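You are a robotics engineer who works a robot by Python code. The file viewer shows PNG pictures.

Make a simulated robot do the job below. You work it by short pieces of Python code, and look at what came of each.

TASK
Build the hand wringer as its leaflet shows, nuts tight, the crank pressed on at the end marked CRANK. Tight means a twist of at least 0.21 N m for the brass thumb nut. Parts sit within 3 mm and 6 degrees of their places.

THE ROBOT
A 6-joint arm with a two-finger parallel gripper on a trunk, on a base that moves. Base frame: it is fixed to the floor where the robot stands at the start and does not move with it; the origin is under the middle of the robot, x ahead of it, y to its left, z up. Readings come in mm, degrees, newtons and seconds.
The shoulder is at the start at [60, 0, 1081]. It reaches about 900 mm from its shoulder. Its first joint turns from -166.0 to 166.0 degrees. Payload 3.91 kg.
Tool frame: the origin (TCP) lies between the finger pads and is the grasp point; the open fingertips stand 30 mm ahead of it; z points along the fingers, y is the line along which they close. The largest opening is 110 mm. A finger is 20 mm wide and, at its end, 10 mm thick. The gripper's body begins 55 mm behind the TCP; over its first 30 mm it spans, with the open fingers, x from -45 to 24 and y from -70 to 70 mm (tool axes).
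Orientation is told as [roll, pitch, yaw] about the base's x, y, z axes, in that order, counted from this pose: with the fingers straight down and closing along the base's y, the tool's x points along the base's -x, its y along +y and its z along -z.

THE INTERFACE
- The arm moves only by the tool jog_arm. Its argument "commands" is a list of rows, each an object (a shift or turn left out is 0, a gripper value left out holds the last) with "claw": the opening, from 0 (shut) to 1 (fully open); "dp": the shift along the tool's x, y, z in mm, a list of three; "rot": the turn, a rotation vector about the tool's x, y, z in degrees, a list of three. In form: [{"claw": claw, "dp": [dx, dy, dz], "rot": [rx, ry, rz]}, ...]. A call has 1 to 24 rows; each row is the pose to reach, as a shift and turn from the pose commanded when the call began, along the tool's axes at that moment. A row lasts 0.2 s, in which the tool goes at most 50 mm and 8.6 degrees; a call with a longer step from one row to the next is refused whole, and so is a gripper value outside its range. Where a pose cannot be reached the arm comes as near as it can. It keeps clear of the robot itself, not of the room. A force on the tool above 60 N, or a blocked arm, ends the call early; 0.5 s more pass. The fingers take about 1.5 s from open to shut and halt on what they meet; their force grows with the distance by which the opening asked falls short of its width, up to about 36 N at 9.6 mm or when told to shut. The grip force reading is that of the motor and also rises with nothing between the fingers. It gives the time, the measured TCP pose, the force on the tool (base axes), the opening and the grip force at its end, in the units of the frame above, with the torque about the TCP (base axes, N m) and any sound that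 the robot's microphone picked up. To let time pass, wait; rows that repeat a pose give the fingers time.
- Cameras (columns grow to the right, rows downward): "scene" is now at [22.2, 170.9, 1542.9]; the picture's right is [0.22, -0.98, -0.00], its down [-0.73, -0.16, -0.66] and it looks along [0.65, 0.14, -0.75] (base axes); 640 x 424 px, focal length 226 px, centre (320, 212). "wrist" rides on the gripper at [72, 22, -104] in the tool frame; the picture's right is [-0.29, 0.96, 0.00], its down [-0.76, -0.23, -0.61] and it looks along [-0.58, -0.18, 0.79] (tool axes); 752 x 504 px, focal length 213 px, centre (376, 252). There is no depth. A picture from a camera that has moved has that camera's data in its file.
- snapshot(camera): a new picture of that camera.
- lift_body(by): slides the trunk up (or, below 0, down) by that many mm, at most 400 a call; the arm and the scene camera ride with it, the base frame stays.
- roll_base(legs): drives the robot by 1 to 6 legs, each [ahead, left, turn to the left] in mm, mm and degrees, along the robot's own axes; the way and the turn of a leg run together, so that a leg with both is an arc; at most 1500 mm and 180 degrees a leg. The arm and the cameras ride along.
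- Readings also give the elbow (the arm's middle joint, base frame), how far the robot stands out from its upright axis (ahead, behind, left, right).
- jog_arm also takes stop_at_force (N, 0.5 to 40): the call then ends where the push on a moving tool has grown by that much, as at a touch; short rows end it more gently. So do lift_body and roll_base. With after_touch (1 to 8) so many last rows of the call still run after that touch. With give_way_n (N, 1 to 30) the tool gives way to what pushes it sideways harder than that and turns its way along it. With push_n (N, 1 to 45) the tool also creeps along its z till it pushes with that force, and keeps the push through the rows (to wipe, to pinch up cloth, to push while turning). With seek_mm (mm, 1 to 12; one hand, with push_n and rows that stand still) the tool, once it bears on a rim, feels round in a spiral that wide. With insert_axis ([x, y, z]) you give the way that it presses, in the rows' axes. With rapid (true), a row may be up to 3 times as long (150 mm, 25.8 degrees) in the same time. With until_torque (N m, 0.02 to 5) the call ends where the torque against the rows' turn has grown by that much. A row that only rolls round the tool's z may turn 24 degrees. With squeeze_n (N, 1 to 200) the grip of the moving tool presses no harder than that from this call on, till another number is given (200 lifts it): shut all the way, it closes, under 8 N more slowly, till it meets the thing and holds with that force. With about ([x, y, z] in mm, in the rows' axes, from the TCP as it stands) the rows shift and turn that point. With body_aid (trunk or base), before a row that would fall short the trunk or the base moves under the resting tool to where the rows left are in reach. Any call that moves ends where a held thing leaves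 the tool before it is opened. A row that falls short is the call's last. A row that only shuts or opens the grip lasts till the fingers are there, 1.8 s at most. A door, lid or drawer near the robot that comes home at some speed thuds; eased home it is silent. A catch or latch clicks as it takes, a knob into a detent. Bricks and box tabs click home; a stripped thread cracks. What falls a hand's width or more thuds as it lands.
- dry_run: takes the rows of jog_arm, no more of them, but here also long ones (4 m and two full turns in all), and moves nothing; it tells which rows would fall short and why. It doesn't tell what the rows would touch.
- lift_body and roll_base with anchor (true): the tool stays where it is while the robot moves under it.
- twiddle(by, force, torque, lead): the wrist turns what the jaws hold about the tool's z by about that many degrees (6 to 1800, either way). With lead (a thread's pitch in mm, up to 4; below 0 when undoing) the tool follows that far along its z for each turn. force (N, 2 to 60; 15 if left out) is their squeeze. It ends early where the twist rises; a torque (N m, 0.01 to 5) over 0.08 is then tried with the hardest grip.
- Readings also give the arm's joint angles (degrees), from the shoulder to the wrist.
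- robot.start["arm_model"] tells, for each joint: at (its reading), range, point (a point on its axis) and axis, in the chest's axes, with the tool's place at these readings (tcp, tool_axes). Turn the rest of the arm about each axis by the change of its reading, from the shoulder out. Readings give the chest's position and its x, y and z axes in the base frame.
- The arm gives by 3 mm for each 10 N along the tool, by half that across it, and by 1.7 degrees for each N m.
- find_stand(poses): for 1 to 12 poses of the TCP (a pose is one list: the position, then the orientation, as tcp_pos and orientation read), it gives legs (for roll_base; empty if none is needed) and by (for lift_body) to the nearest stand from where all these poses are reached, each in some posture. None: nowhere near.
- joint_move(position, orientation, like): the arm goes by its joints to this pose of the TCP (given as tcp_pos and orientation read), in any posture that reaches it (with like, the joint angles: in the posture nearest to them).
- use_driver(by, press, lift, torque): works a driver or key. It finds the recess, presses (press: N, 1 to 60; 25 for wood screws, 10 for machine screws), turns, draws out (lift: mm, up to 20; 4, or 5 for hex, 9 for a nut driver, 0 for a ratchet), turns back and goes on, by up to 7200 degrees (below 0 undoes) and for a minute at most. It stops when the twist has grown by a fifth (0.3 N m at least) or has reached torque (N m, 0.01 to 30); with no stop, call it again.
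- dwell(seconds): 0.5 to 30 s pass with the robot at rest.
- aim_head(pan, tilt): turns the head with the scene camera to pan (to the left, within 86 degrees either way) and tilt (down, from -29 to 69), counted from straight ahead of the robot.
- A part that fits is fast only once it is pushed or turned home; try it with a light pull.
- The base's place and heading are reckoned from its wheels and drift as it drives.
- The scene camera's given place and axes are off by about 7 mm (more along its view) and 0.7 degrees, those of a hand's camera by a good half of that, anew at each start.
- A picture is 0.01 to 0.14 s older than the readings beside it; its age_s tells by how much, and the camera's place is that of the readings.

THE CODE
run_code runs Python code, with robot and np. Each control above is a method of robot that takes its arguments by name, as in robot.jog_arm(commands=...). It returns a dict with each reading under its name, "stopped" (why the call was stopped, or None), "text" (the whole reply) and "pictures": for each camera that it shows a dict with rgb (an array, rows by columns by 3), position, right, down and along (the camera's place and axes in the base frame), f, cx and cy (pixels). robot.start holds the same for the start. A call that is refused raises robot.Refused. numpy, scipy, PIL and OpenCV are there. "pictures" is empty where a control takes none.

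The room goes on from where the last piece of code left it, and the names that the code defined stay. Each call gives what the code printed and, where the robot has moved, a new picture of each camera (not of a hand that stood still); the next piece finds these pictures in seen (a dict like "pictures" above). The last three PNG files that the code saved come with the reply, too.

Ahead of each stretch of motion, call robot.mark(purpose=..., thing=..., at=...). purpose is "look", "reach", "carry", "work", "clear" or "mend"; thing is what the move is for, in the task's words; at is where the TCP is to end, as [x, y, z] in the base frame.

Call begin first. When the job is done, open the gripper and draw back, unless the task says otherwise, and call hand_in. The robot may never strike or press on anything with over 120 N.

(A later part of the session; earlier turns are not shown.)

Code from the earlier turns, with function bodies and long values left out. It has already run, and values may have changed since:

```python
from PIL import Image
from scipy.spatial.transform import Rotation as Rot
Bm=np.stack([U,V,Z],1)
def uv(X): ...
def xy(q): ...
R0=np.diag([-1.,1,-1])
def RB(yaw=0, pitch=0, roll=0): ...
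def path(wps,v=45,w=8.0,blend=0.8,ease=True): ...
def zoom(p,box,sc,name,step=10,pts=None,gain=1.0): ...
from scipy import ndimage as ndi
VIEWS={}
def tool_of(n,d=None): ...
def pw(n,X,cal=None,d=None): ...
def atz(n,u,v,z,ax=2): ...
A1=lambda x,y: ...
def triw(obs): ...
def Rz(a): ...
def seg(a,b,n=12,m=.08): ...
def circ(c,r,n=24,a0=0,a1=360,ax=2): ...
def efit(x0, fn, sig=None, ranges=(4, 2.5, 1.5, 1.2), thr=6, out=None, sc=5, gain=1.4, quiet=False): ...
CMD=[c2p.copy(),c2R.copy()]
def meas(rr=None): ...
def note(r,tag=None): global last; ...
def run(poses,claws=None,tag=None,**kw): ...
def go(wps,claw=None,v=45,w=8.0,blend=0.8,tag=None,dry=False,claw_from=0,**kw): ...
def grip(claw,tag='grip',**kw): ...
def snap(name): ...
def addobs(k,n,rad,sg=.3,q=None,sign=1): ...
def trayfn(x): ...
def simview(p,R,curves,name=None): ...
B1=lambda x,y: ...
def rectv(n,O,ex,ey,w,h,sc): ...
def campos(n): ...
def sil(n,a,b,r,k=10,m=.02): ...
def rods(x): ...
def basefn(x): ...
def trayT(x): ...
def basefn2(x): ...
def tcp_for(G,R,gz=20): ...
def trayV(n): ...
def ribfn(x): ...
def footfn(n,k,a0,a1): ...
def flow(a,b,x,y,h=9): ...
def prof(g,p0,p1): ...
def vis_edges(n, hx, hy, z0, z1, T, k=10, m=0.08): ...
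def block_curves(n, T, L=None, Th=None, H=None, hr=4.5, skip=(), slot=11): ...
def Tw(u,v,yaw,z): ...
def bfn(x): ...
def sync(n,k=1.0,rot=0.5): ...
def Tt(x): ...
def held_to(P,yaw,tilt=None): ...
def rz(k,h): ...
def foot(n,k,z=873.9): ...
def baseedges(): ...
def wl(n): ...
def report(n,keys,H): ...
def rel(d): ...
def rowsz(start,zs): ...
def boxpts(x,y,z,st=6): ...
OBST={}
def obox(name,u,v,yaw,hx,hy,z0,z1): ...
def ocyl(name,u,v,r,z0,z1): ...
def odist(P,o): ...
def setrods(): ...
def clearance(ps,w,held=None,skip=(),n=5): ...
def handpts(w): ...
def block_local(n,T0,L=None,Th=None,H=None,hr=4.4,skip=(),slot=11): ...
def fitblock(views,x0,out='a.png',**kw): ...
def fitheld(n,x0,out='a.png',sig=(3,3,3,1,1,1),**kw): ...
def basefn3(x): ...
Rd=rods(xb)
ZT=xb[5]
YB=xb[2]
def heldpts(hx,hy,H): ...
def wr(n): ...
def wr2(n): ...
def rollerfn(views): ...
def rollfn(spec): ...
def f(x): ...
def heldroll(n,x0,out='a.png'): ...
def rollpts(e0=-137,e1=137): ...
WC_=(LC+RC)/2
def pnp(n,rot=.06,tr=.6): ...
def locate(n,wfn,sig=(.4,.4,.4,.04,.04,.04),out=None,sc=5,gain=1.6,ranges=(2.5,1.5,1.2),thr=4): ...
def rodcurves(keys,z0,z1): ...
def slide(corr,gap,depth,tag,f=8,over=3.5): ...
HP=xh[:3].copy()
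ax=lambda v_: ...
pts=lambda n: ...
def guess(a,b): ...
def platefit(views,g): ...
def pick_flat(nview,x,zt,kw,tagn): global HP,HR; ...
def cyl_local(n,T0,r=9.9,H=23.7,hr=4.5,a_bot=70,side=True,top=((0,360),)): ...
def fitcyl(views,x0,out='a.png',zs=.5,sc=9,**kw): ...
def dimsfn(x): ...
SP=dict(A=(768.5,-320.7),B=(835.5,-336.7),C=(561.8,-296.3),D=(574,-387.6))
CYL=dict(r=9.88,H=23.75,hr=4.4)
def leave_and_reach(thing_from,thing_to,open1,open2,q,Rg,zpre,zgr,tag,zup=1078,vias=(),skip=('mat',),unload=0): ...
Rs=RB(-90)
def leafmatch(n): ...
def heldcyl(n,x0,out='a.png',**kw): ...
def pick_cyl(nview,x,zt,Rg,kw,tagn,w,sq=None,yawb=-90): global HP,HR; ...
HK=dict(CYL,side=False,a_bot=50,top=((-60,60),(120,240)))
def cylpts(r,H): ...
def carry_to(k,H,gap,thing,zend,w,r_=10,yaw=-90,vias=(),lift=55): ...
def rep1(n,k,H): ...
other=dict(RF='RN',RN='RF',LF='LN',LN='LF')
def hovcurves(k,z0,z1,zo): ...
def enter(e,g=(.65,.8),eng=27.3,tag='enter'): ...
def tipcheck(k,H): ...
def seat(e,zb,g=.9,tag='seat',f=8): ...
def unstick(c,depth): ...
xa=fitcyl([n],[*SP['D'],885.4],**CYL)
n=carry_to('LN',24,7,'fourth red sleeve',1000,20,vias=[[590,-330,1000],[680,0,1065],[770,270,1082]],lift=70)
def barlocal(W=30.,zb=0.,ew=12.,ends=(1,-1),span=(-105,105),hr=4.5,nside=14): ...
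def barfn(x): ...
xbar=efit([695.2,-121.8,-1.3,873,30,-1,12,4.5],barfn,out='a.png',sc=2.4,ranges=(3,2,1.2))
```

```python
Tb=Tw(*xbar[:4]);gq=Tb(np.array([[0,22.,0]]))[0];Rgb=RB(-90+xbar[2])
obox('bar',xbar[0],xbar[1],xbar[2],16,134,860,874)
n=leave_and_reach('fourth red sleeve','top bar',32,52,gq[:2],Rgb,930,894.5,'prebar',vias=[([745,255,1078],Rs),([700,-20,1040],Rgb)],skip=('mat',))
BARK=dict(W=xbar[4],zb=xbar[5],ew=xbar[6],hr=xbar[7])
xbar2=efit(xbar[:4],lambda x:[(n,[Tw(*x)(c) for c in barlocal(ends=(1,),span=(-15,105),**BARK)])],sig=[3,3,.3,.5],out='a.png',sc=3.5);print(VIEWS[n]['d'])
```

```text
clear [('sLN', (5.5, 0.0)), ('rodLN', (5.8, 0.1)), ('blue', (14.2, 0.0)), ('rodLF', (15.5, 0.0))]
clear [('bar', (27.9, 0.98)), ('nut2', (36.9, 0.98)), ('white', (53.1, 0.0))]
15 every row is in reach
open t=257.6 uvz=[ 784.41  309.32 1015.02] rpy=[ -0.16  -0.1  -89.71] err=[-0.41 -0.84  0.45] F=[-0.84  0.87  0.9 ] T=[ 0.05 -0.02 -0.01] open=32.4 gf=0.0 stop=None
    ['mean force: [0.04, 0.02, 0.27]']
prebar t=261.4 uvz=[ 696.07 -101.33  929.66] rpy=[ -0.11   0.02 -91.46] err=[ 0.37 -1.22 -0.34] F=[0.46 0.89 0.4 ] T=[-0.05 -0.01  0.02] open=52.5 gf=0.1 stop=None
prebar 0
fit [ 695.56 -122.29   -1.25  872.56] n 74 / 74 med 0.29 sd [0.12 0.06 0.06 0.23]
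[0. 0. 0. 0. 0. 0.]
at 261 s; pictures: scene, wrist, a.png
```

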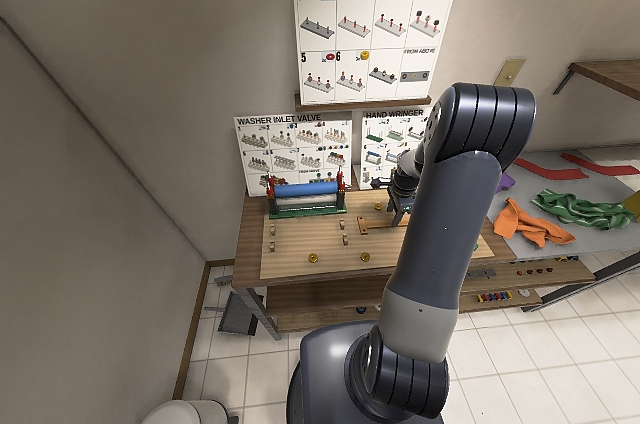

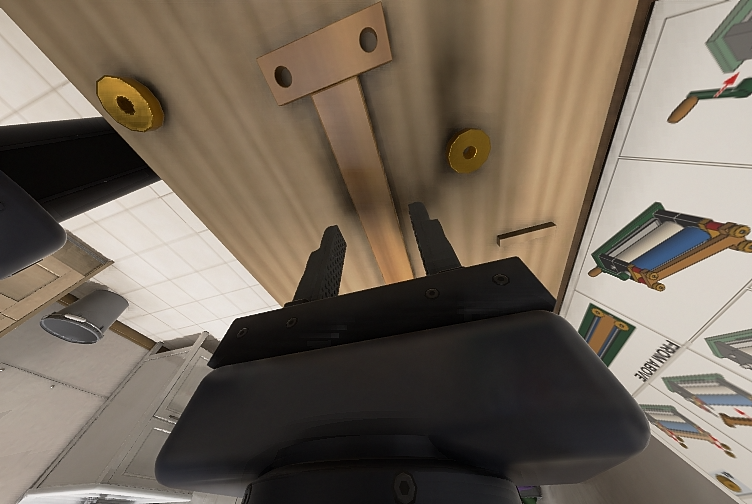

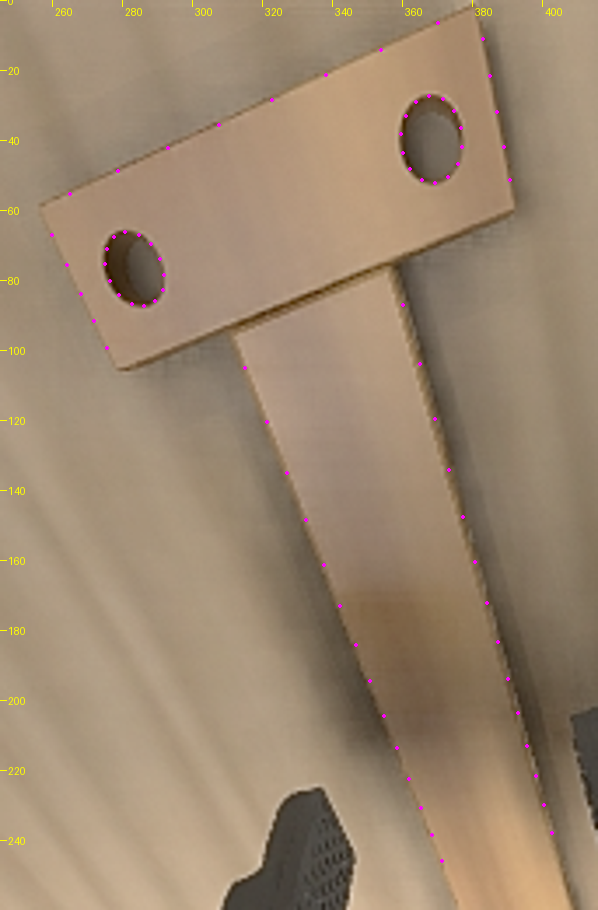

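```python
sync(n,.65,.6)
r=go([([gq[0]+.2,gq[1]-.2,894.3],Rgb)],v=18,blend=.6,tag='in bar')
r=grip(0);n=snap('barg');p,R=tool_of(n)
alt=(np.array([xbar[0],xbar[1],873.45])-p)@R;RN_=R.T@Rz(xbar[2]);print(alt,Rot.from_matrix(RN_@(R0@Rz(90)).T).as_rotvec(degrees=True))
RBAR=(Bm.T@RB(-90)).T
def heldbar(n,x0,out='a.png'):
    loc=barlocal(ends=(1,),span=(0,105),**BARK)
    def T(x): Rr=Rot.from_rotvec(x[3:6],degrees=True).as_matrix()@RBAR;return lambda c:c@Rr.T+x[:3]
    return efit(x0,lambda x:[(n+'@T',[T(x)(c) for c in loc])],sig=[2,.15,.8,.15,.25,.15],out=out,sc=3.5,ranges=(3,2,1.2))
ralt=Rot.from_matrix(RN_@RBAR.T).as_rotvec(degrees=True);print(ralt)
xh=heldbar(n,[alt[0],0,alt[2],ralt[0],ralt[1],0])
assert 29<r['opening']<33.5
HP=xh[:3].copy();HR=Rot.from_rotvec(xh[3:],degrees=True).as_matrix()@RBAR
sync(n,.6,.3);del OBST['bar']
hp=np.vstack([boxpts((-16,16),(-110,110),(-12,0)),boxpts((-38,38),(110,134),(-12,0),4),boxpts((-38,38),(-134,-110),(-12,0),4)])@HR.T+HP
top=np.array([WC_[0],WC_[1],ZT+12+7])
wp=[held_to([xbar[0],xbar[1],935],xbar[2]),held_to([700,20,1040],0),held_to([740,140,1072],YB),held_to(top+[0,0,20],YB),held_to(top,YB)]
v=[28,45,45,35,10]
assert clearance(path(wp,v),32,hp,skip=('mat',))>4;assert go(wp,v=v,dry=True)
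robot.mark(purpose='carry',thing='top bar',at=list(xy(held_to([WC_[0],WC_[1],1012.5],YB)[0])))
r=go(wp,v=v,tag='hover bar');n=snap('hovbar');leafmatch(n);VIEWS[n]['d']=pnp(n);print(VIEWS[n]['d'])
xh=heldbar(n,xh)
zoom(VIEWS[n],(220,0,420,130),7,'b.png',gain=1.4,pts=np.vstack([pw(n,circ(rz(k,ZT),2.9,12)) for k in('LN','LF')]))
def repbar(n):
    p,R=tool_of(n);E={k:p+R@(HP+HR@[a*27,b*121.93,-12])-rz(k,ZT) for k,(a,b) in dict(RN=(-1,-1),RF=(1,-1),LN=(-1,1),LF=(1,1)).items()};print(E);return E
E=repbar(n)
```

```text
in bar t=262.7 uvz=[696.97 -99.14 893.99] rpy=[  0.35   0.02 -91.48] err=[ 1.06  1.17 -0.31] F=[-0.45 -0.04  0.5 ] T=[0.01 0.03 0.01] open=52.5 gf=0.0 stop=None
grip t=263.4 uvz=[696.62 -99.05 894.33] rpy=[  0.24   0.   -91.49] err=[0.72 1.26 0.03] F=[ 1.16 -0.89  1.7 ] T=[0.04 0.07 0.05] open=31.2 gf=35.6 stop=None
    ['mean force: [-0.16, 0.12, 0.76]']
[-23.38  -0.76  21.21] [ 0.22 -0.07 -0.09]
[ 0.22 -0.07 -0.09]
fit [-23.26   0.08  22.51   0.15   0.14   0.05] n 64 / 74 med 0.32 sd [0.05 0.12 0.64 0.16 0.3  0.06]
clear [('rodRN', (7.5, 0.98)), ('rodRF', (7.5, 0.98)), ('rodLN', (7.5, 0.98)), ('rodLF', (7.5, 0.98)), ('upR', (35.3, 0.29))]
16 every row is in reach
hover bar t=267.6 uvz=[ 810.57  212.92 1070.6 ] rpy=[  0.33  -0.27 -90.18] err=[-0.24  0.52 -1.34] F=[-0.15 -0.37 -1.  ] T=[0.04 0.   0.02] open=31.2 gf=36.4 stop=None
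hovbar 9
[ 0.21  0.26 -0.12 -0.01  0.01  0.02]
fit [-23.29   0.09  20.46   0.09  -0.3    0.08] n 68 / 74 med 0.35 sd [0.06 0.11 0.62 0.16 0.3  0.05]
{'RN': array([-0.16,  0.85,  5.83]), 'RF': array([-0.16,  0.84,  6.01]), 'LN': array([-0.11,  0.98,  5.31]), 'LF': array([-0.11,  0.97,  5.49])}
at 268 s; pictures: scene, wrist, a.png, b.png
```

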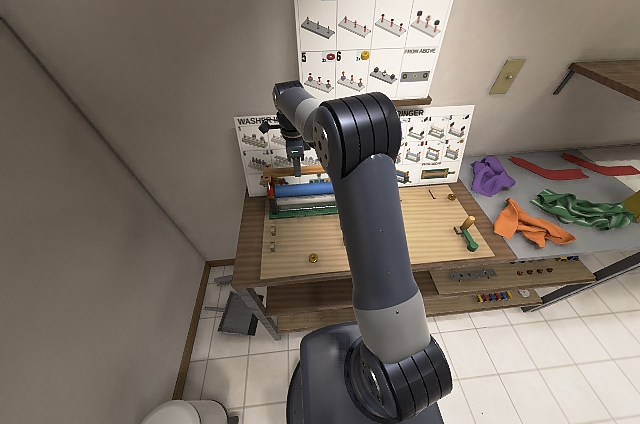

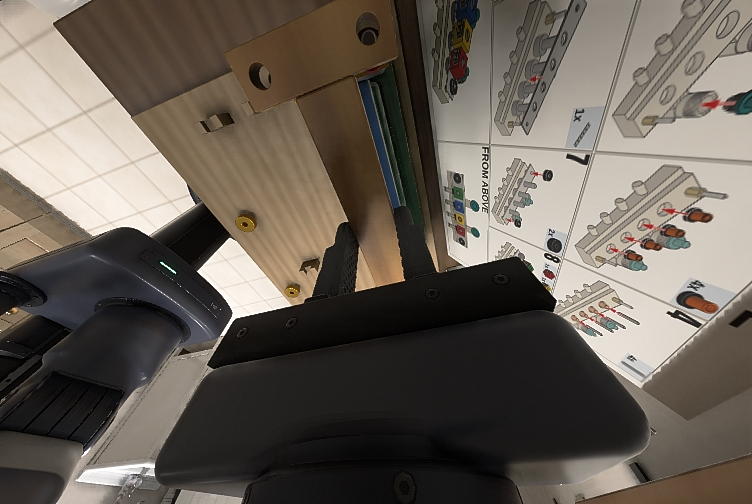

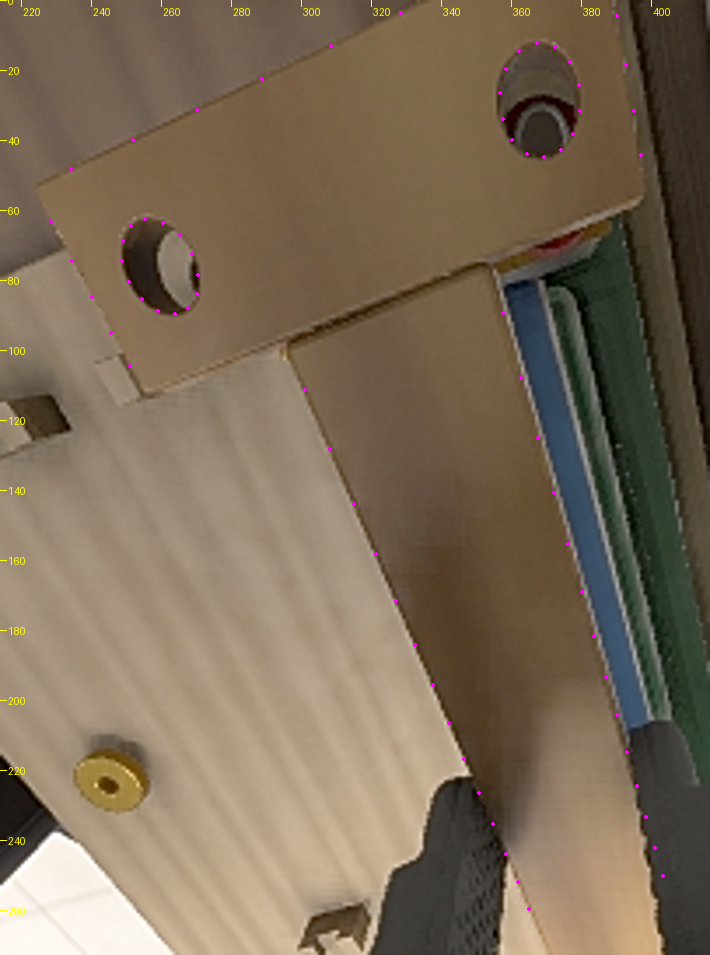

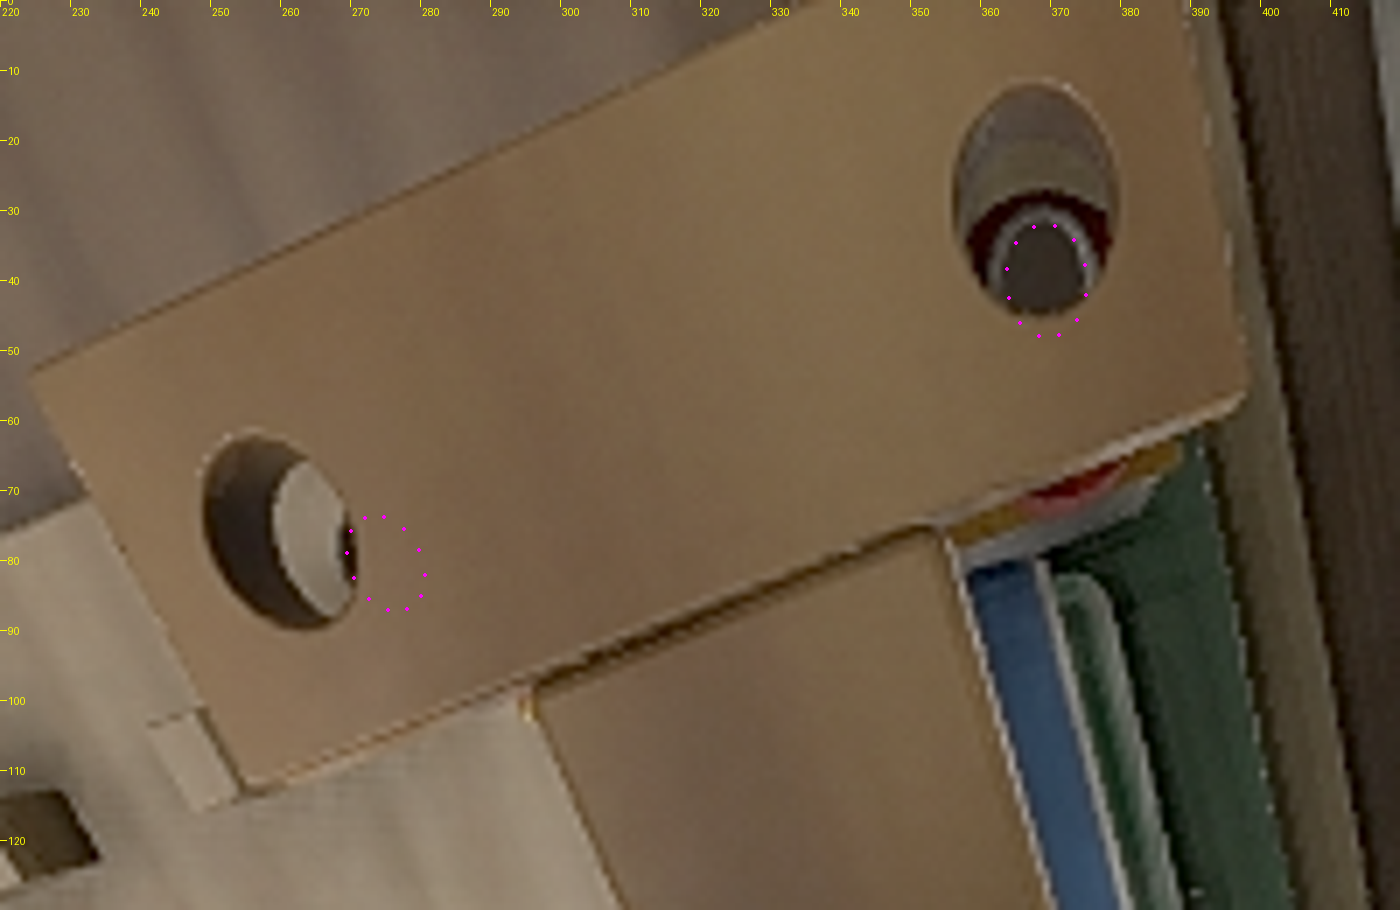

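```python
r=slide((0,-.65),6.5,ZT-1000.3,'seat bar',over=4.5);n=snap('barseat')
```

```text
seat bar t=270.6 uvz=[ 811.7   211.45 1033.99] rpy=[  0.25  -0.07 -90.14] err=[ 0.89 -0.31  3.23] F=[ 0.78 -0.2   6.1 ] T=[0.18 0.11 0.  ] open=31.2 gf=35.5 stop=None
went 36.6 of 36.7
at 271 s; pictures: scene, wrist
```

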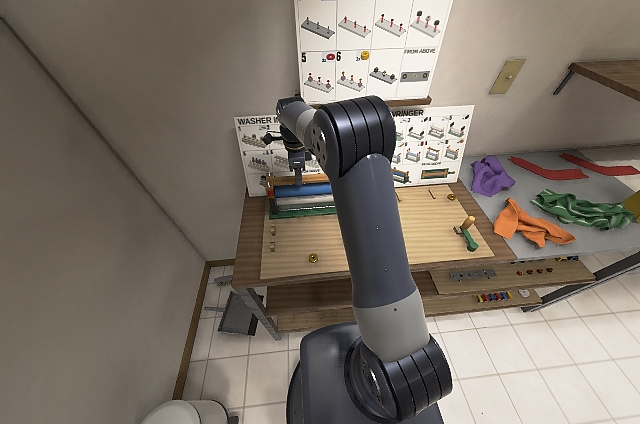

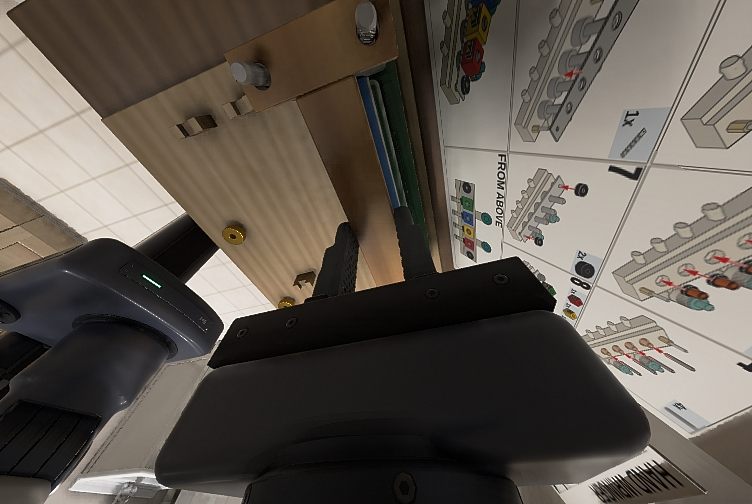

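```python
im=Image.new('RGB',(1500,1000))
im.paste(zoom(VIEWS['prebar'],(90,65,170,140),7,None,gain=1.4),(0,0))
im.paste(zoom(VIEWS['W24'],(345,45,420,125),7,None,gain=1.0),(570,0))
im.paste(zoom(VIEWS['W14'],(685,260,745,320),8,None,gain=1.2),(0,520))
im.paste(zoom(VIEWS['W15'],(445,115,525,180),7,None,gain=1.4),(570,565));im.save('a.png')
# thread pitch along the rod's facing side
for n_,k in [('W14','RF'),('W6','RN'),('W6','RF'),('W21','RF'),('W22','RF')]:
    c=campos(n_)-rz(k,0);a=np.arctan2(c[1],c[0]);zs=np.arange(1003,1028,.05);best=[]
    for da in(-.7,-.35,0,.35,.7):
        q=pw(n_,np.array([rz(k,z)+3.9*np.array([np.cos(a+da),np.sin(a+da),0]) for z in zs]))
        if q.min()<1 or q[:,0].max()>750: continue
        g=ndi.map_coordinates(VIEWS[n_]['rgb'].mean(2),[q[:,1]-.5,q[:,0]-.5],order=3);g=g-ndi.gaussian_filter1d(g,30)
        ps=np.arange(.8,4,.01);A_=[abs((g*np.exp(2j*np.pi*zs/p_)).mean()) for p_ in ps];best.append((round(ps[np.argmax(A_)],2),round(max(A_),1)))
    print(n_,k,best)
```

```text
W14 RF [(np.float64(1.25), np.float64(1.8)), (np.float64(1.64), np.float64(5.1)), (np.float64(1.66), np.float64(8.3)), (np.float64(1.91), np.float64(1.9)), (np.float64(2.44), np.float64(1.3))]
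W6 RN [(np.float64(1.26), np.float64(1.0)), (np.float64(1.25), np.float64(2.9)), (np.float64(1.24), np.float64(1.5)), (np.float64(1.27), np.float64(2.7)), (np.float64(1.26), np.float64(9.4))]
W6 RF [(np.float64(1.25), np.float64(1.4)), (np.float64(1.25), np.float64(5.1)), (np.float64(1.26), np.float64(1.0)), (np.float64(1.25), np.float64(5.0)), (np.float64(1.26), np.float64(12.0))]
W21 RF []
W22 RF []
at 271 s; pictures: a.png
```

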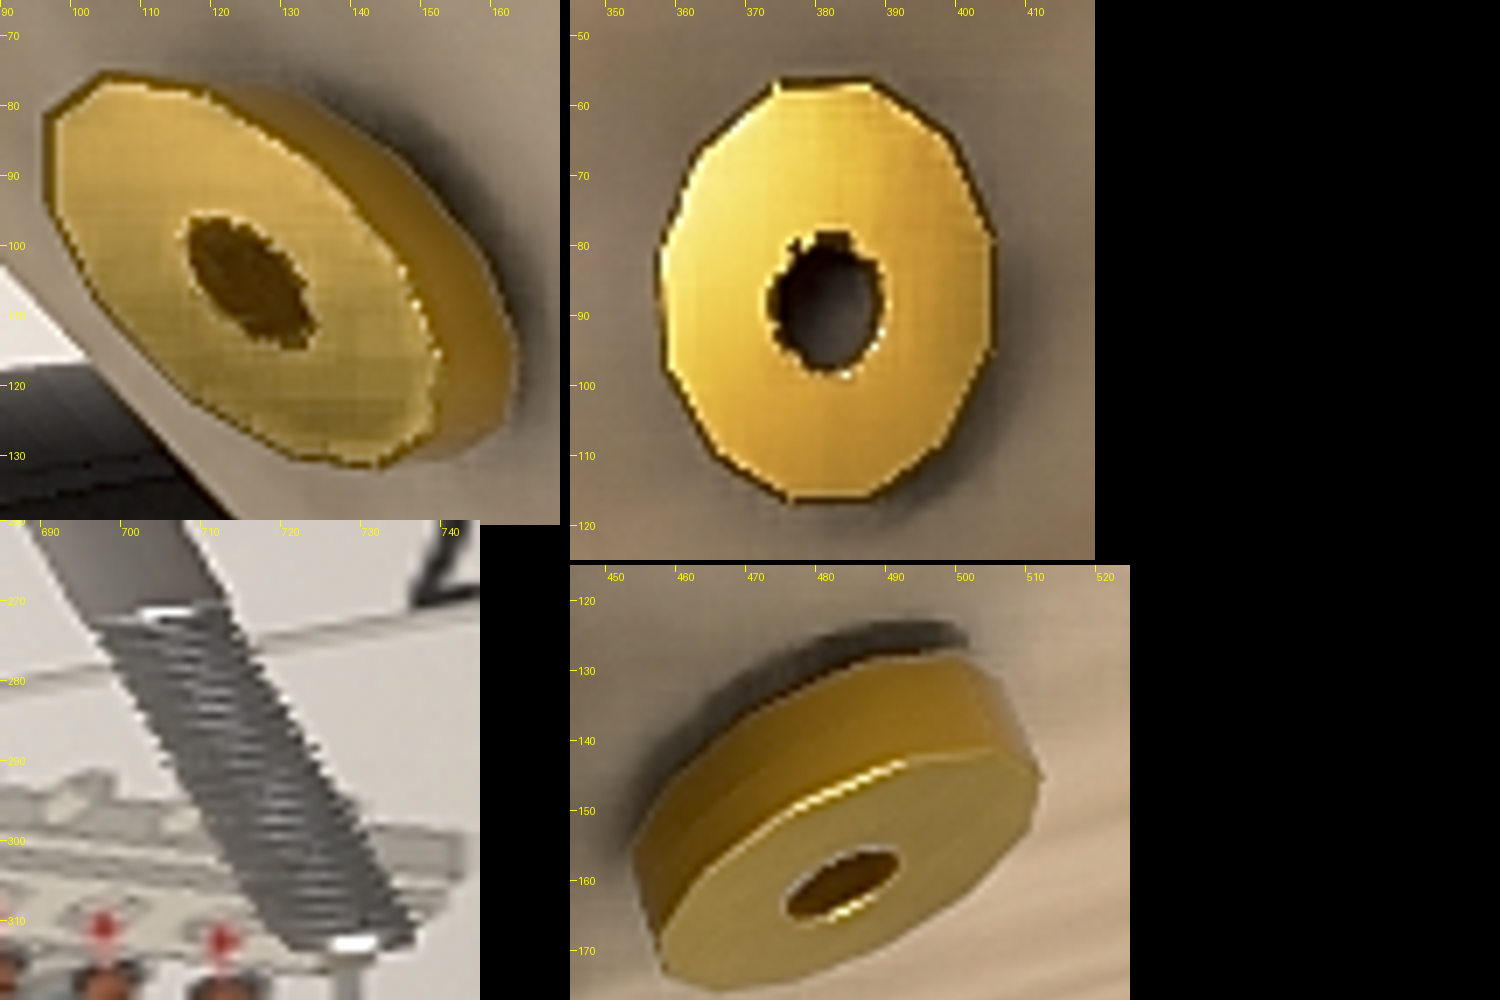

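```python
def nutlocal(ap=14.9,hr=4.2,ph=0,keep=None):
    cs=[circ((0,0,0),hr,14)];h=ap*np.tan(np.radians(15))
    for i in range(12):
        if keep is not None and not keep(ph+30*i): continue
        cs.append(seg((ap,-h,0),(ap,h,0),3,.25)@Rz(ph+30*i).T)
    return cs
def fitnut(views,x0,out='a.png',free=False,zs=.4):
    best=None
    def fn(x): return [(m,[c+x[:3] for c in nutlocal(x[4],x[5],x[3])]) for m in views]
    sig=[4,4,zs,30]+([2,2] if free else [.02,.02])
    x=efit([*x0[:3],0,NAP,NHR],fn,sig=sig,quiet=True,ranges=(4,2.5,1.5))
    x=efit(x,fn,sig=sig,out=out,sc=8,ranges=(1.5,1.2,1.2));return x
NAP,NHR=15.,4.2
VIEWS['prebar']['d']=np.zeros(6)
xn2=fitnut(['W24','W23','W15','W3'],[775,-78,875],free=True,zs=2);NAP,NHR=xn2[4:6]
xn1=fitnut(['W19','W31','W35','W20'],[584.2,186.2,xn2[2]],out='b.png')
xn0=fitnut(['W30','prebar','W29'],[577,14,xn2[2]],out='c.png')
xn3=fitnut(['W23','W24','W1'],[789.6,-378,xn2[2]],out=None)
```

```text
fit [774.34 -78.53 875.55   8.66  13.88   4.38] n 193 / 200 med 0.2 sd [0.03 0.03 0.05 0.89 0.02 0.06]
fit [583.86 186.85 875.55 -11.48  14.5    4.38] n 183 / 200 med 0.2 sd [0.04 0.04 0.08 1.11 0.03 0.02]
fit [575.74  14.96 872.57  12.54  13.88   5.73] n 96 / 150 med 0.41 sd [0.26 0.07 0.29 1.58 0.02 0.02]
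fit [ 792.76 -379.77  875.14    8.1    14.24    3.93] n 144 / 150 med 0.2 sd [0.06 0.26 0.16 2.04 0.02 0.02]
at 271 s; pictures: c.png
```

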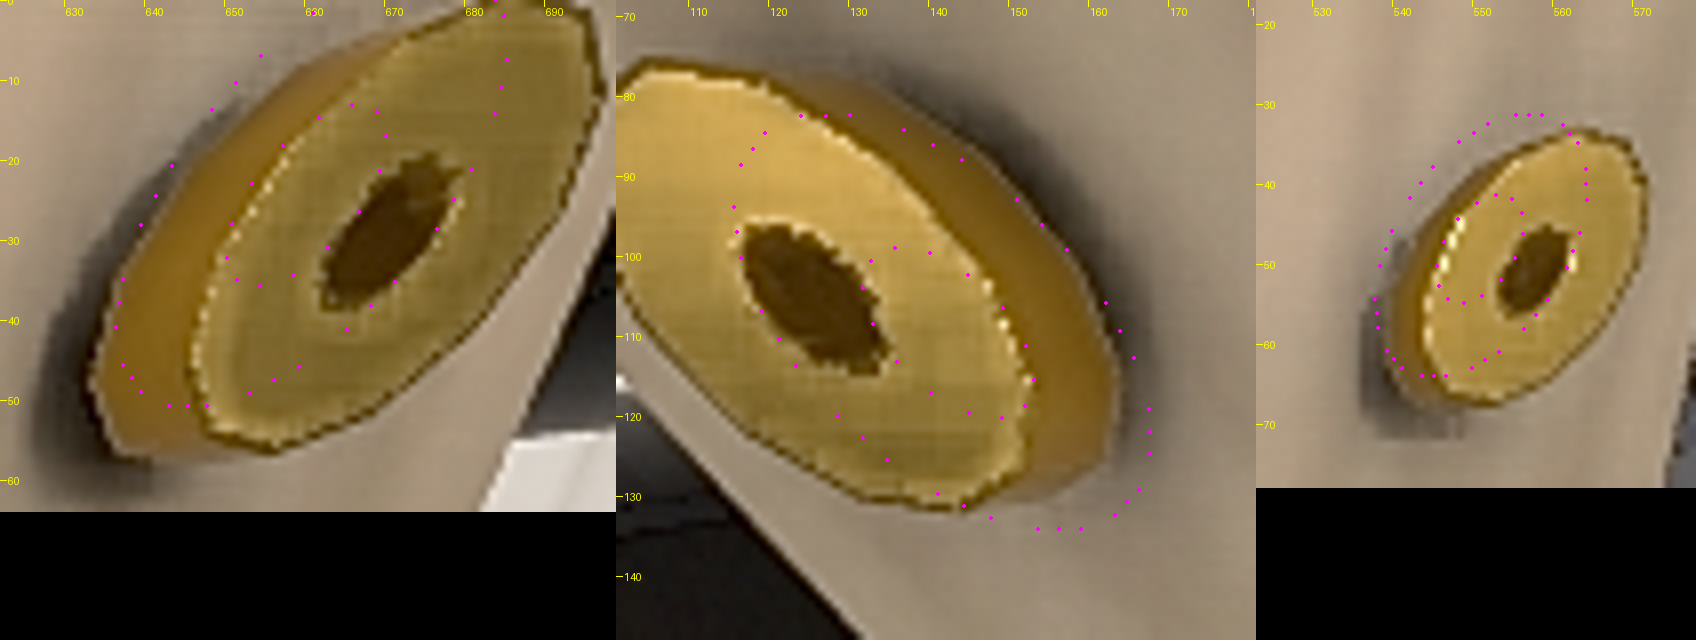

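```python
NAP,NHR=14.4,4.3
def fitnut(views,x0,out='a.png',zs=.3,ph=None):
    fn=lambda x:[(m,[c+x[:3] for c in nutlocal(NAP,NHR,x[3])]) for m in views]
    x=efit([*x0[:3],0 if ph is None else ph],fn,sig=[4,4,zs,30],quiet=True,ranges=(2.5,1.5))
    x=efit([*x[:2],x0[2],x[3]],fn,sig=[4,4,zs,30],out=out,sc=8,ranges=(1.3,1.2,1.2));return x
g0=triw([('W30',670.8,29),('prebar',125.3,105),('W29',557.7,50.8)]);g3=triw([('W1',*A1(401,989)),('W23',136.5,246)]);print(g0,g3)
xn0=fitnut(['W30','prebar','W29'],[*g0[:2],875.6],out='c.png')
xn3=fitnut(['W23','W24'],[*atz('W23',136.5,246,875.6)],out='b.png')
xn2=fitnut(['W24','W23','W15'],[774.4,-78.4,875.6],out='a.png')
xn1=fitnut(['W19','W31','W35','W20'],[583.9,186.8,875.6],out=None)
```

```text
[569.2   19.68 874.57] [ 792.26 -379.85  874.54]
fit [568.25  19.84 873.86   3.02] n 132 / 150 med 0.21 sd [0.22 0.06 0.22 1.09]
fit [ 792.98 -382.59  873.54    8.57] n 99 / 100 med 0.23 sd [0.08 0.71 0.41 2.11]
fit [774.49 -78.52 875.18  -7.99] n 136 / 150 med 0.35 sd [0.05 0.04 0.06 0.94]
fit [583.93 186.87 875.47  -9.78] n 187 / 200 med 0.28 sd [0.04 0.05 0.09 1.1 ]
at 271 s; pictures: c.png, b.png, a.png
```

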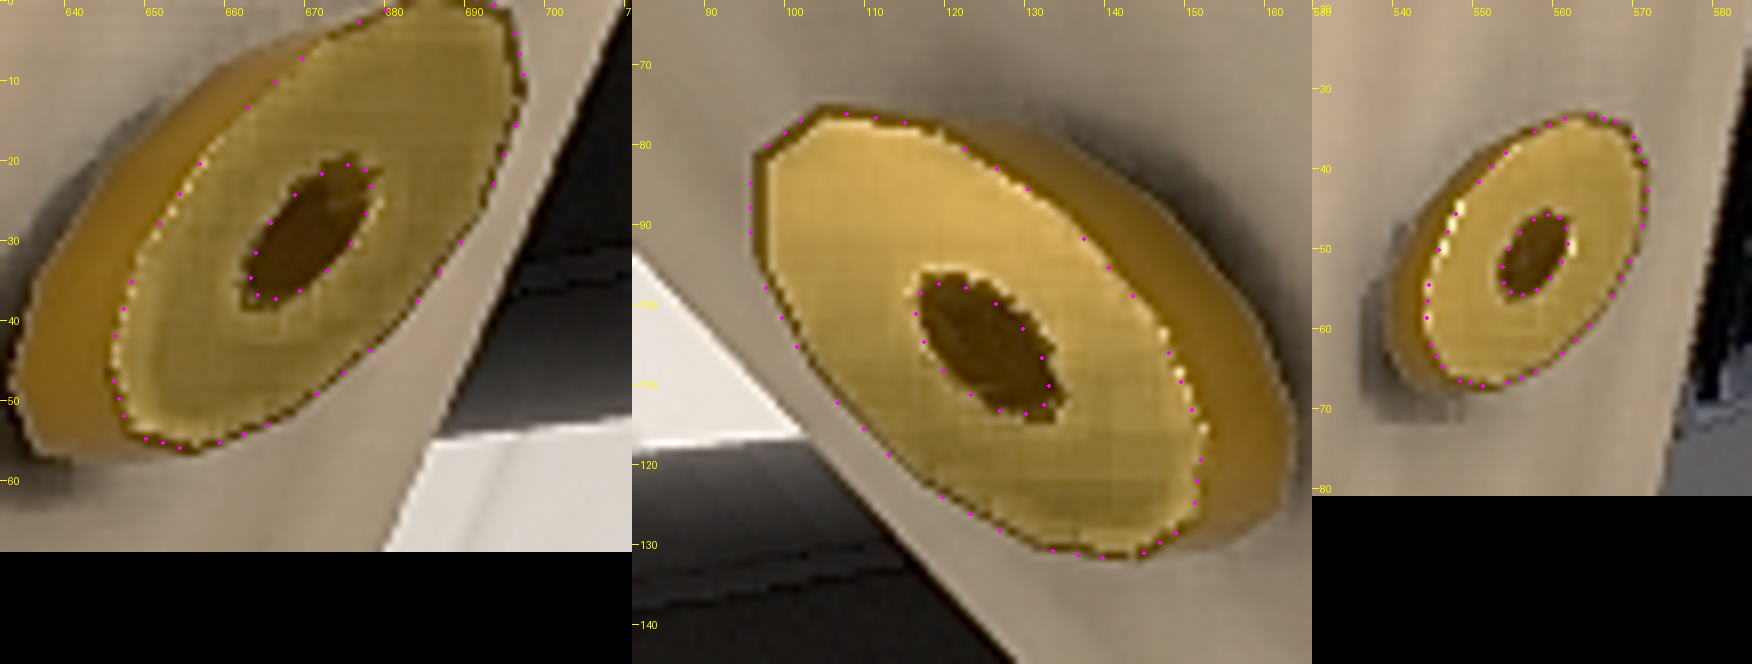

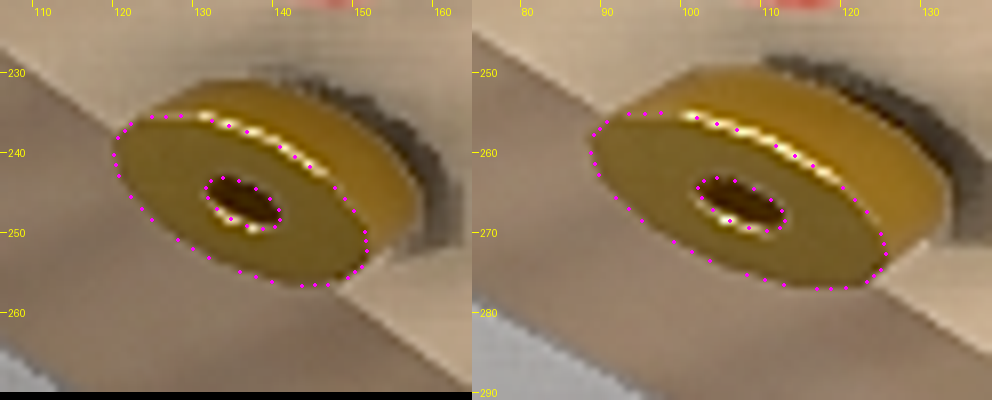

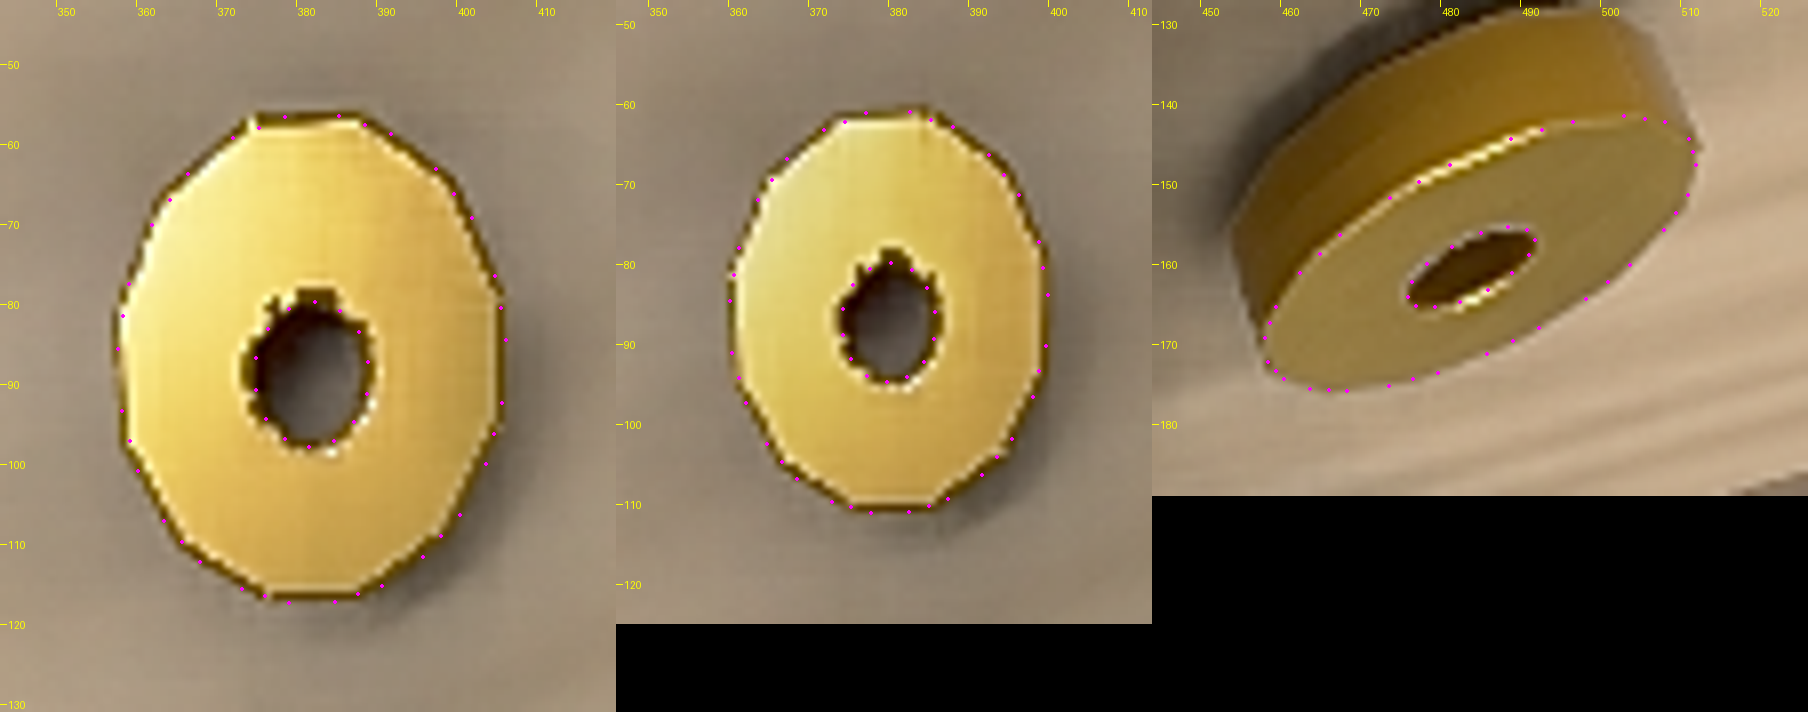

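```python
obox('bar',810.9,189.1,0,16,134,1000,1013);obox('barL',811.2,311,0,38,12,1000,1013);obox('barR',810.5,67.2,0,38,12,1000,1013)
for k,x in dict(nut0=xn0,nut1=xn1,nut2=xn2,nut3=xn3).items(): ocyl(k,x[0],x[1],15,860,875.5)
obox('cradles',672,67,0,50,8,860,890);obox('cradles2',672,318,0,50,8,860,890)
CMD[0]=CMD[0]+[0,0,1.]
Rn=RB(-10)
n=leave_and_reach('top bar','first brass thumb nut',46,48,xn1[:2],Rn,928,894.5,'pren1',zup=1072,vias=[([740,205,1068],RB(-75))],skip=('mat','bar'))
xa=fitnut([n],[*xn1[:2],875.2],ph=-10);print(VIEWS[n]['d'])
```

```text
clear [('nut1', (23.9, 0.97)), ('blue', (31.0, 0.0)), ('white', (76.0, 0.0)), ('barL', (77.2, 0.0))]
clear [('nut1', (24.2, 0.96)), ('white', (68.2, 0.0)), ('barL', (73.6, 0.19))]
15 every row is in reach
open t=271.5 uvz=[ 811.71  210.9  1034.28] rpy=[  0.19  -0.09 -90.19] err=[ 0.89 -0.86  2.53] F=[ 0.71 -0.39  0.2 ] T=[-0.    0.02 -0.02] open=46.4 gf=0.1 stop=None
    ['mean force: [0.14, 0.39, -0.01]']
pren1 t=275.5 uvz=[583.35 185.25 924.97] rpy=[-0.1  -0.23 -9.94] err=[-0.59 -1.62 -3.03] F=[ 0.26 -0.43 -0.5 ] T=[ 0.01 -0.01 -0.02] open=47.8 gf=0.0 stop=None
pren1 0
fit [583.83 186.44 875.96 -11.43] n 49 / 50 med 0.1 sd [0.25 0.14 0.54 1.79]
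[0. 0. 0. 0. 0. 0.]
at 276 s; pictures: scene, wrist, a.png
```

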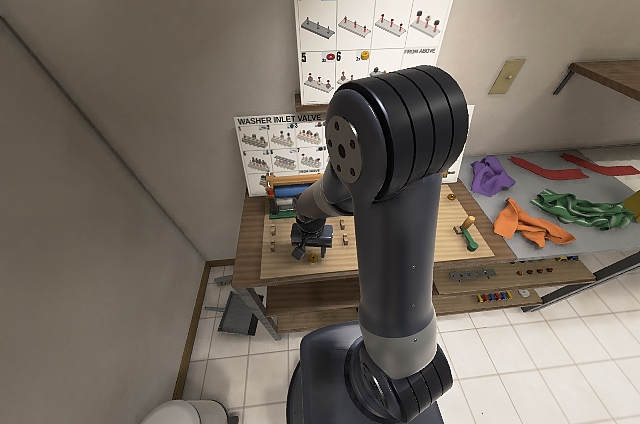

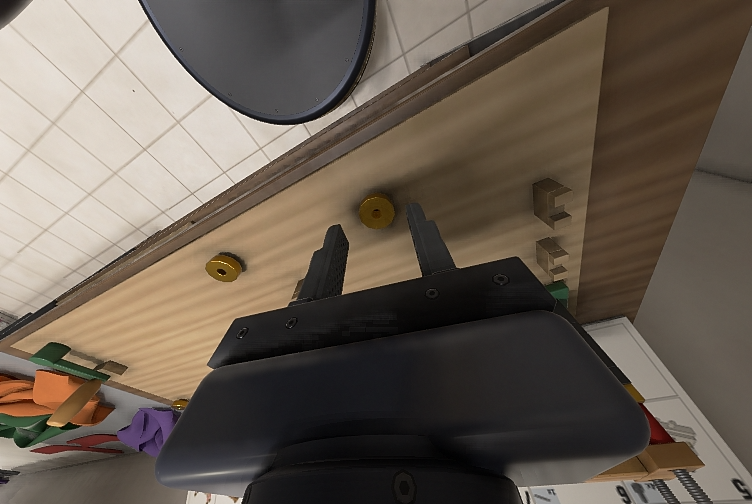

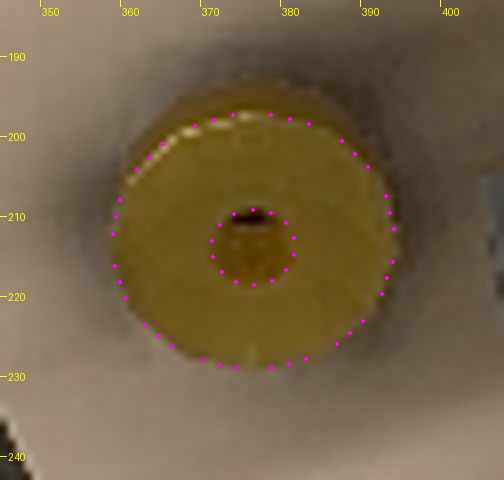

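```python
def heldnut(n,x0,out='a.png'):
    keep=lambda a:abs(np.sin(np.radians(a)))<.8
    # nut frame = tool frame flipped: local z up
    fn=lambda x:[(n+'@T',[c@R0.T+x[:3] for c in nutlocal(NAP,NHR,x[3],None) if True][:1]+[c@R0.T+x[:3] for c in nutlocal(NAP,NHR,x[3])[1:] ][0:2]+[c@R0.T+x[:3] for c in nutlocal(NAP,NHR,x[3])[1:]][5:8]+[c@R0.T+x[:3] for c in nutlocal(NAP,NHR,x[3])[1:]][11:])]
    return efit([*x0,0],fn,sig=[2,.3,.4,3],out=out,sc=9,ranges=(2,1.3,1.2))[:3]
def pick_nut(nview,x,yaw,tagn):
    global HP,HR
    sync(nview,.8,.6);Rg=RB(yaw)
    r=go([([x[0],x[1],894.8],Rg)],v=15,blend=.7,tag='in '+tagn)
    r=grip(0,squeeze_n=200);n=snap(tagn+'g')
    p,R=tool_of(n);alt=(np.array([x[0],x[1],875.3])-p)@R;HR=(Bm.T@RB(0)).T.copy()
    HR=Rot.from_rotvec(.5*Rot.from_matrix(R.T@Rz(yaw)@HR.T).as_rotvec()*[1,1,0]).as_matrix()@HR
    HP=heldnut(n,[alt[0],0,alt[2]]);print('alt',alt)
    assert abs(r['opening']-28.5)<2 and np.abs(HP-alt)[[0,2]].max()<2
    sync(n,.6,.3)
pick_nut(n,xa,-10.5,'n1');del OBST['nut1']
n=carry_to('LF',14,6,'first brass thumb nut',1026.5,29,r_=15,yaw=90,vias=[],lift=110) if False else None
p0=uv(CMD[0]);top=rz('LF',ZT+14+6)
wp=[(p0+[0,0,45],CMD[1].copy()),held_to([740,290,1068],60),held_to(top+[0,0,18],90),held_to(top,90)];v=[28,45,38,10]
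assert clearance(path(wp,v),29,cylpts(15,14),skip=('mat',))>2.5;assert go(wp,v=v,dry=True)
robot.mark(purpose='carry',thing='first brass thumb nut',at=list(xy(held_to(rz('LF',ZT+14),90)[0])))
r=go(wp,v=v,tag='hover n1');n=snap('hovn1');leafmatch(n);print(r['joint angles'])
def nuthov(k,nutted=False): 
    return lambda n:([] if nutted else sil(n,rz(other[k],1015),rz(other[k],1028),3.93,8))+[circ(rz(other[k],ZT),2.9,14)]
locate(n,nuthov('LF'),out='b.png',sc=9);heldnut(n,HP);e=rep1(n,'LF',14)
```

```text
in n1 t=276.7 uvz=[584.15 186.94 895.65] rpy=[ -0.11  -0.19 -10.54] err=[0.32 0.5  0.85] F=[ 0.24 -0.2   1.2 ] T=[-0.01  0.04  0.04] open=47.8 gf=0.0 stop=None
grip t=277.4 uvz=[583.9  187.38 895.65] rpy=[ -0.21  -0.16 -10.55] err=[0.07 0.94 0.85] F=[ 0.67 -0.48  0.4 ] T=[ 0.02  0.01 -0.02] open=28.2 gf=36.0 stop=None
    ['mean force: [-0.07, 0.08, 0.2]']
fit [-0.37  0.32 19.49 -0.98] n 29 / 32 med 0.17 sd [0.24 0.15 0.39 2.01]
alt [ 0.32 -1.2  19.74]
clear [('rodLF', (12.8, 0.98)), ('bar', (23.5, 0.98)), ('barL', (23.5, 0.98)), ('rodLN', (24.0, 0.74)), ('sLF', (36.3, 0.98))]
18 every row is in reach
hover n1 t=281.9 uvz=[ 838.1   310.39 1070.24] rpy=[-0.24  0.03 89.74] err=[-0.44 -0.1   0.27] F=[ 0.67  0.6  -0.1 ] T=[-0.01  0.    0.  ] open=28.2 gf=35.8 stop=None
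hovn1 8
[-23.2, 56.8, 0.0, 33.0, -0.1, 90.0, -66.3]
pnp [ 0.44  0.43  0.14  0.04 -0.01  0.  ]
fit [ 0.43  0.15 -0.    0.03 -0.01  0.01] n 26 / 30 med 0.12 sd [0.11 0.23 0.39 0.04 0.04 0.04]
fit [-0.22  0.18 19.35 -0.44] n 32 / 32 med 0.08 sd [0.22 0.1  0.35 1.98]
hole - tip [ 0.33 -0.23  6.65] tilt [-0.11  0.08]
at 282 s; pictures: scene, wrist, b.png, a.png
```

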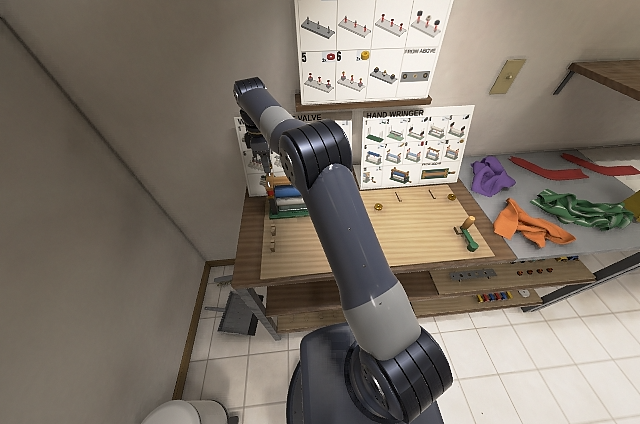

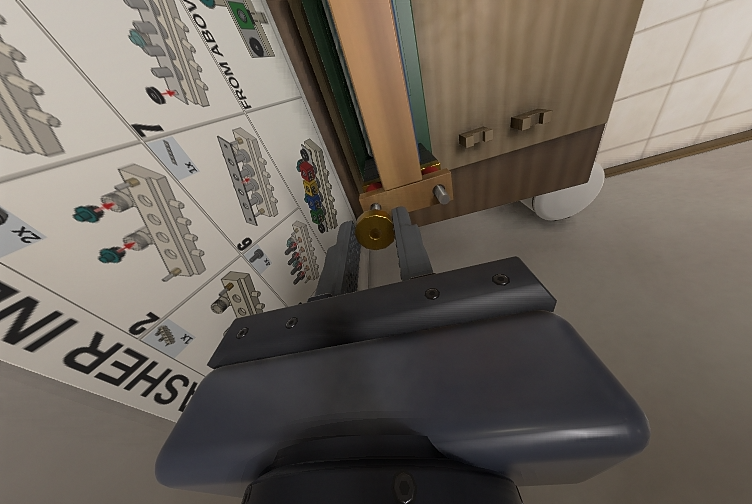

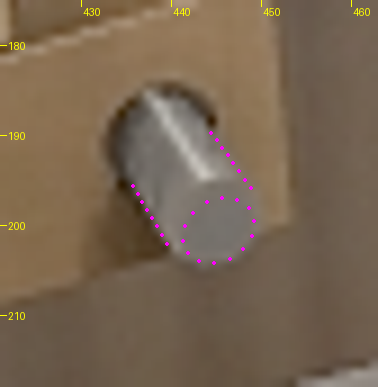

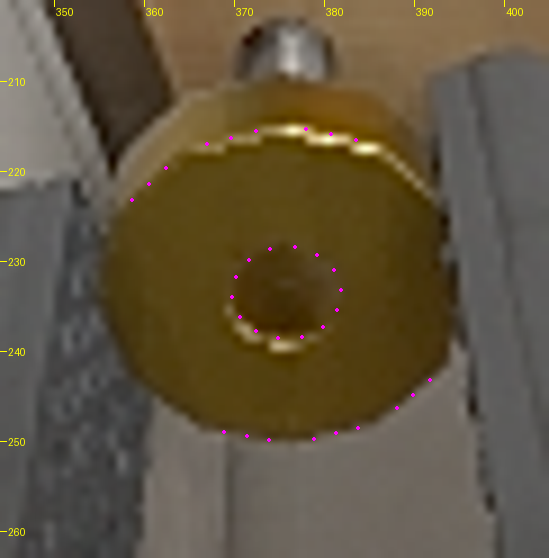

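```python
def nutdown(e,g=.6):
    st=uv(CMD[0])+[-e[0]*g,-e[1]*g,0];gap=e[2];z0=uv(meas()[0])[2]
    zs=[-gap*.3,-gap*.7]+list(-gap-np.arange(-.5,12,1.5))
    r=run(rowsz(st,zs),tag='nut down',stop_at_force=4);w=z0-uv(meas()[0])[2];print('went',round(w,1),'gap',round(gap,1));return w-gap
nutdown(e);n=snap('n1touch');leafmatch(n);locate(n,nuthov('LF'),out='b.png',sc=9);heldnut(n,HP);e=rep1(n,'LF',14)
```

```text
nut down t=284.4 uvz=[ 838.87  311.38 1052.39] rpy=[-0.13  0.06 89.75] err=[0.52 0.76 0.57] F=[-1.45  0.14 -1.1 ] T=[-0.02  0.03 -0.03] open=28.2 gf=35.6 stop=None
went 17.9 gap 6.7
n1touch 8
pnp [-0.18 -0.08 -0.29  0.   -0.    0.  ]
fit [-0.14 -0.46 -0.43 -0.   -0.    0.  ] n 29 / 30 med 0.18 sd [0.11 0.25 0.39 0.04 0.04 0.04]
fit [-0.24  0.07 19.37 -0.45] n 32 / 32 med 0.12 sd [0.23 0.11 0.35 2.  ]
hole - tip [  0.     0.06 -12.14] tilt [0.02 0.08]
at 284 s; pictures: scene, wrist, b.png, a.png
```

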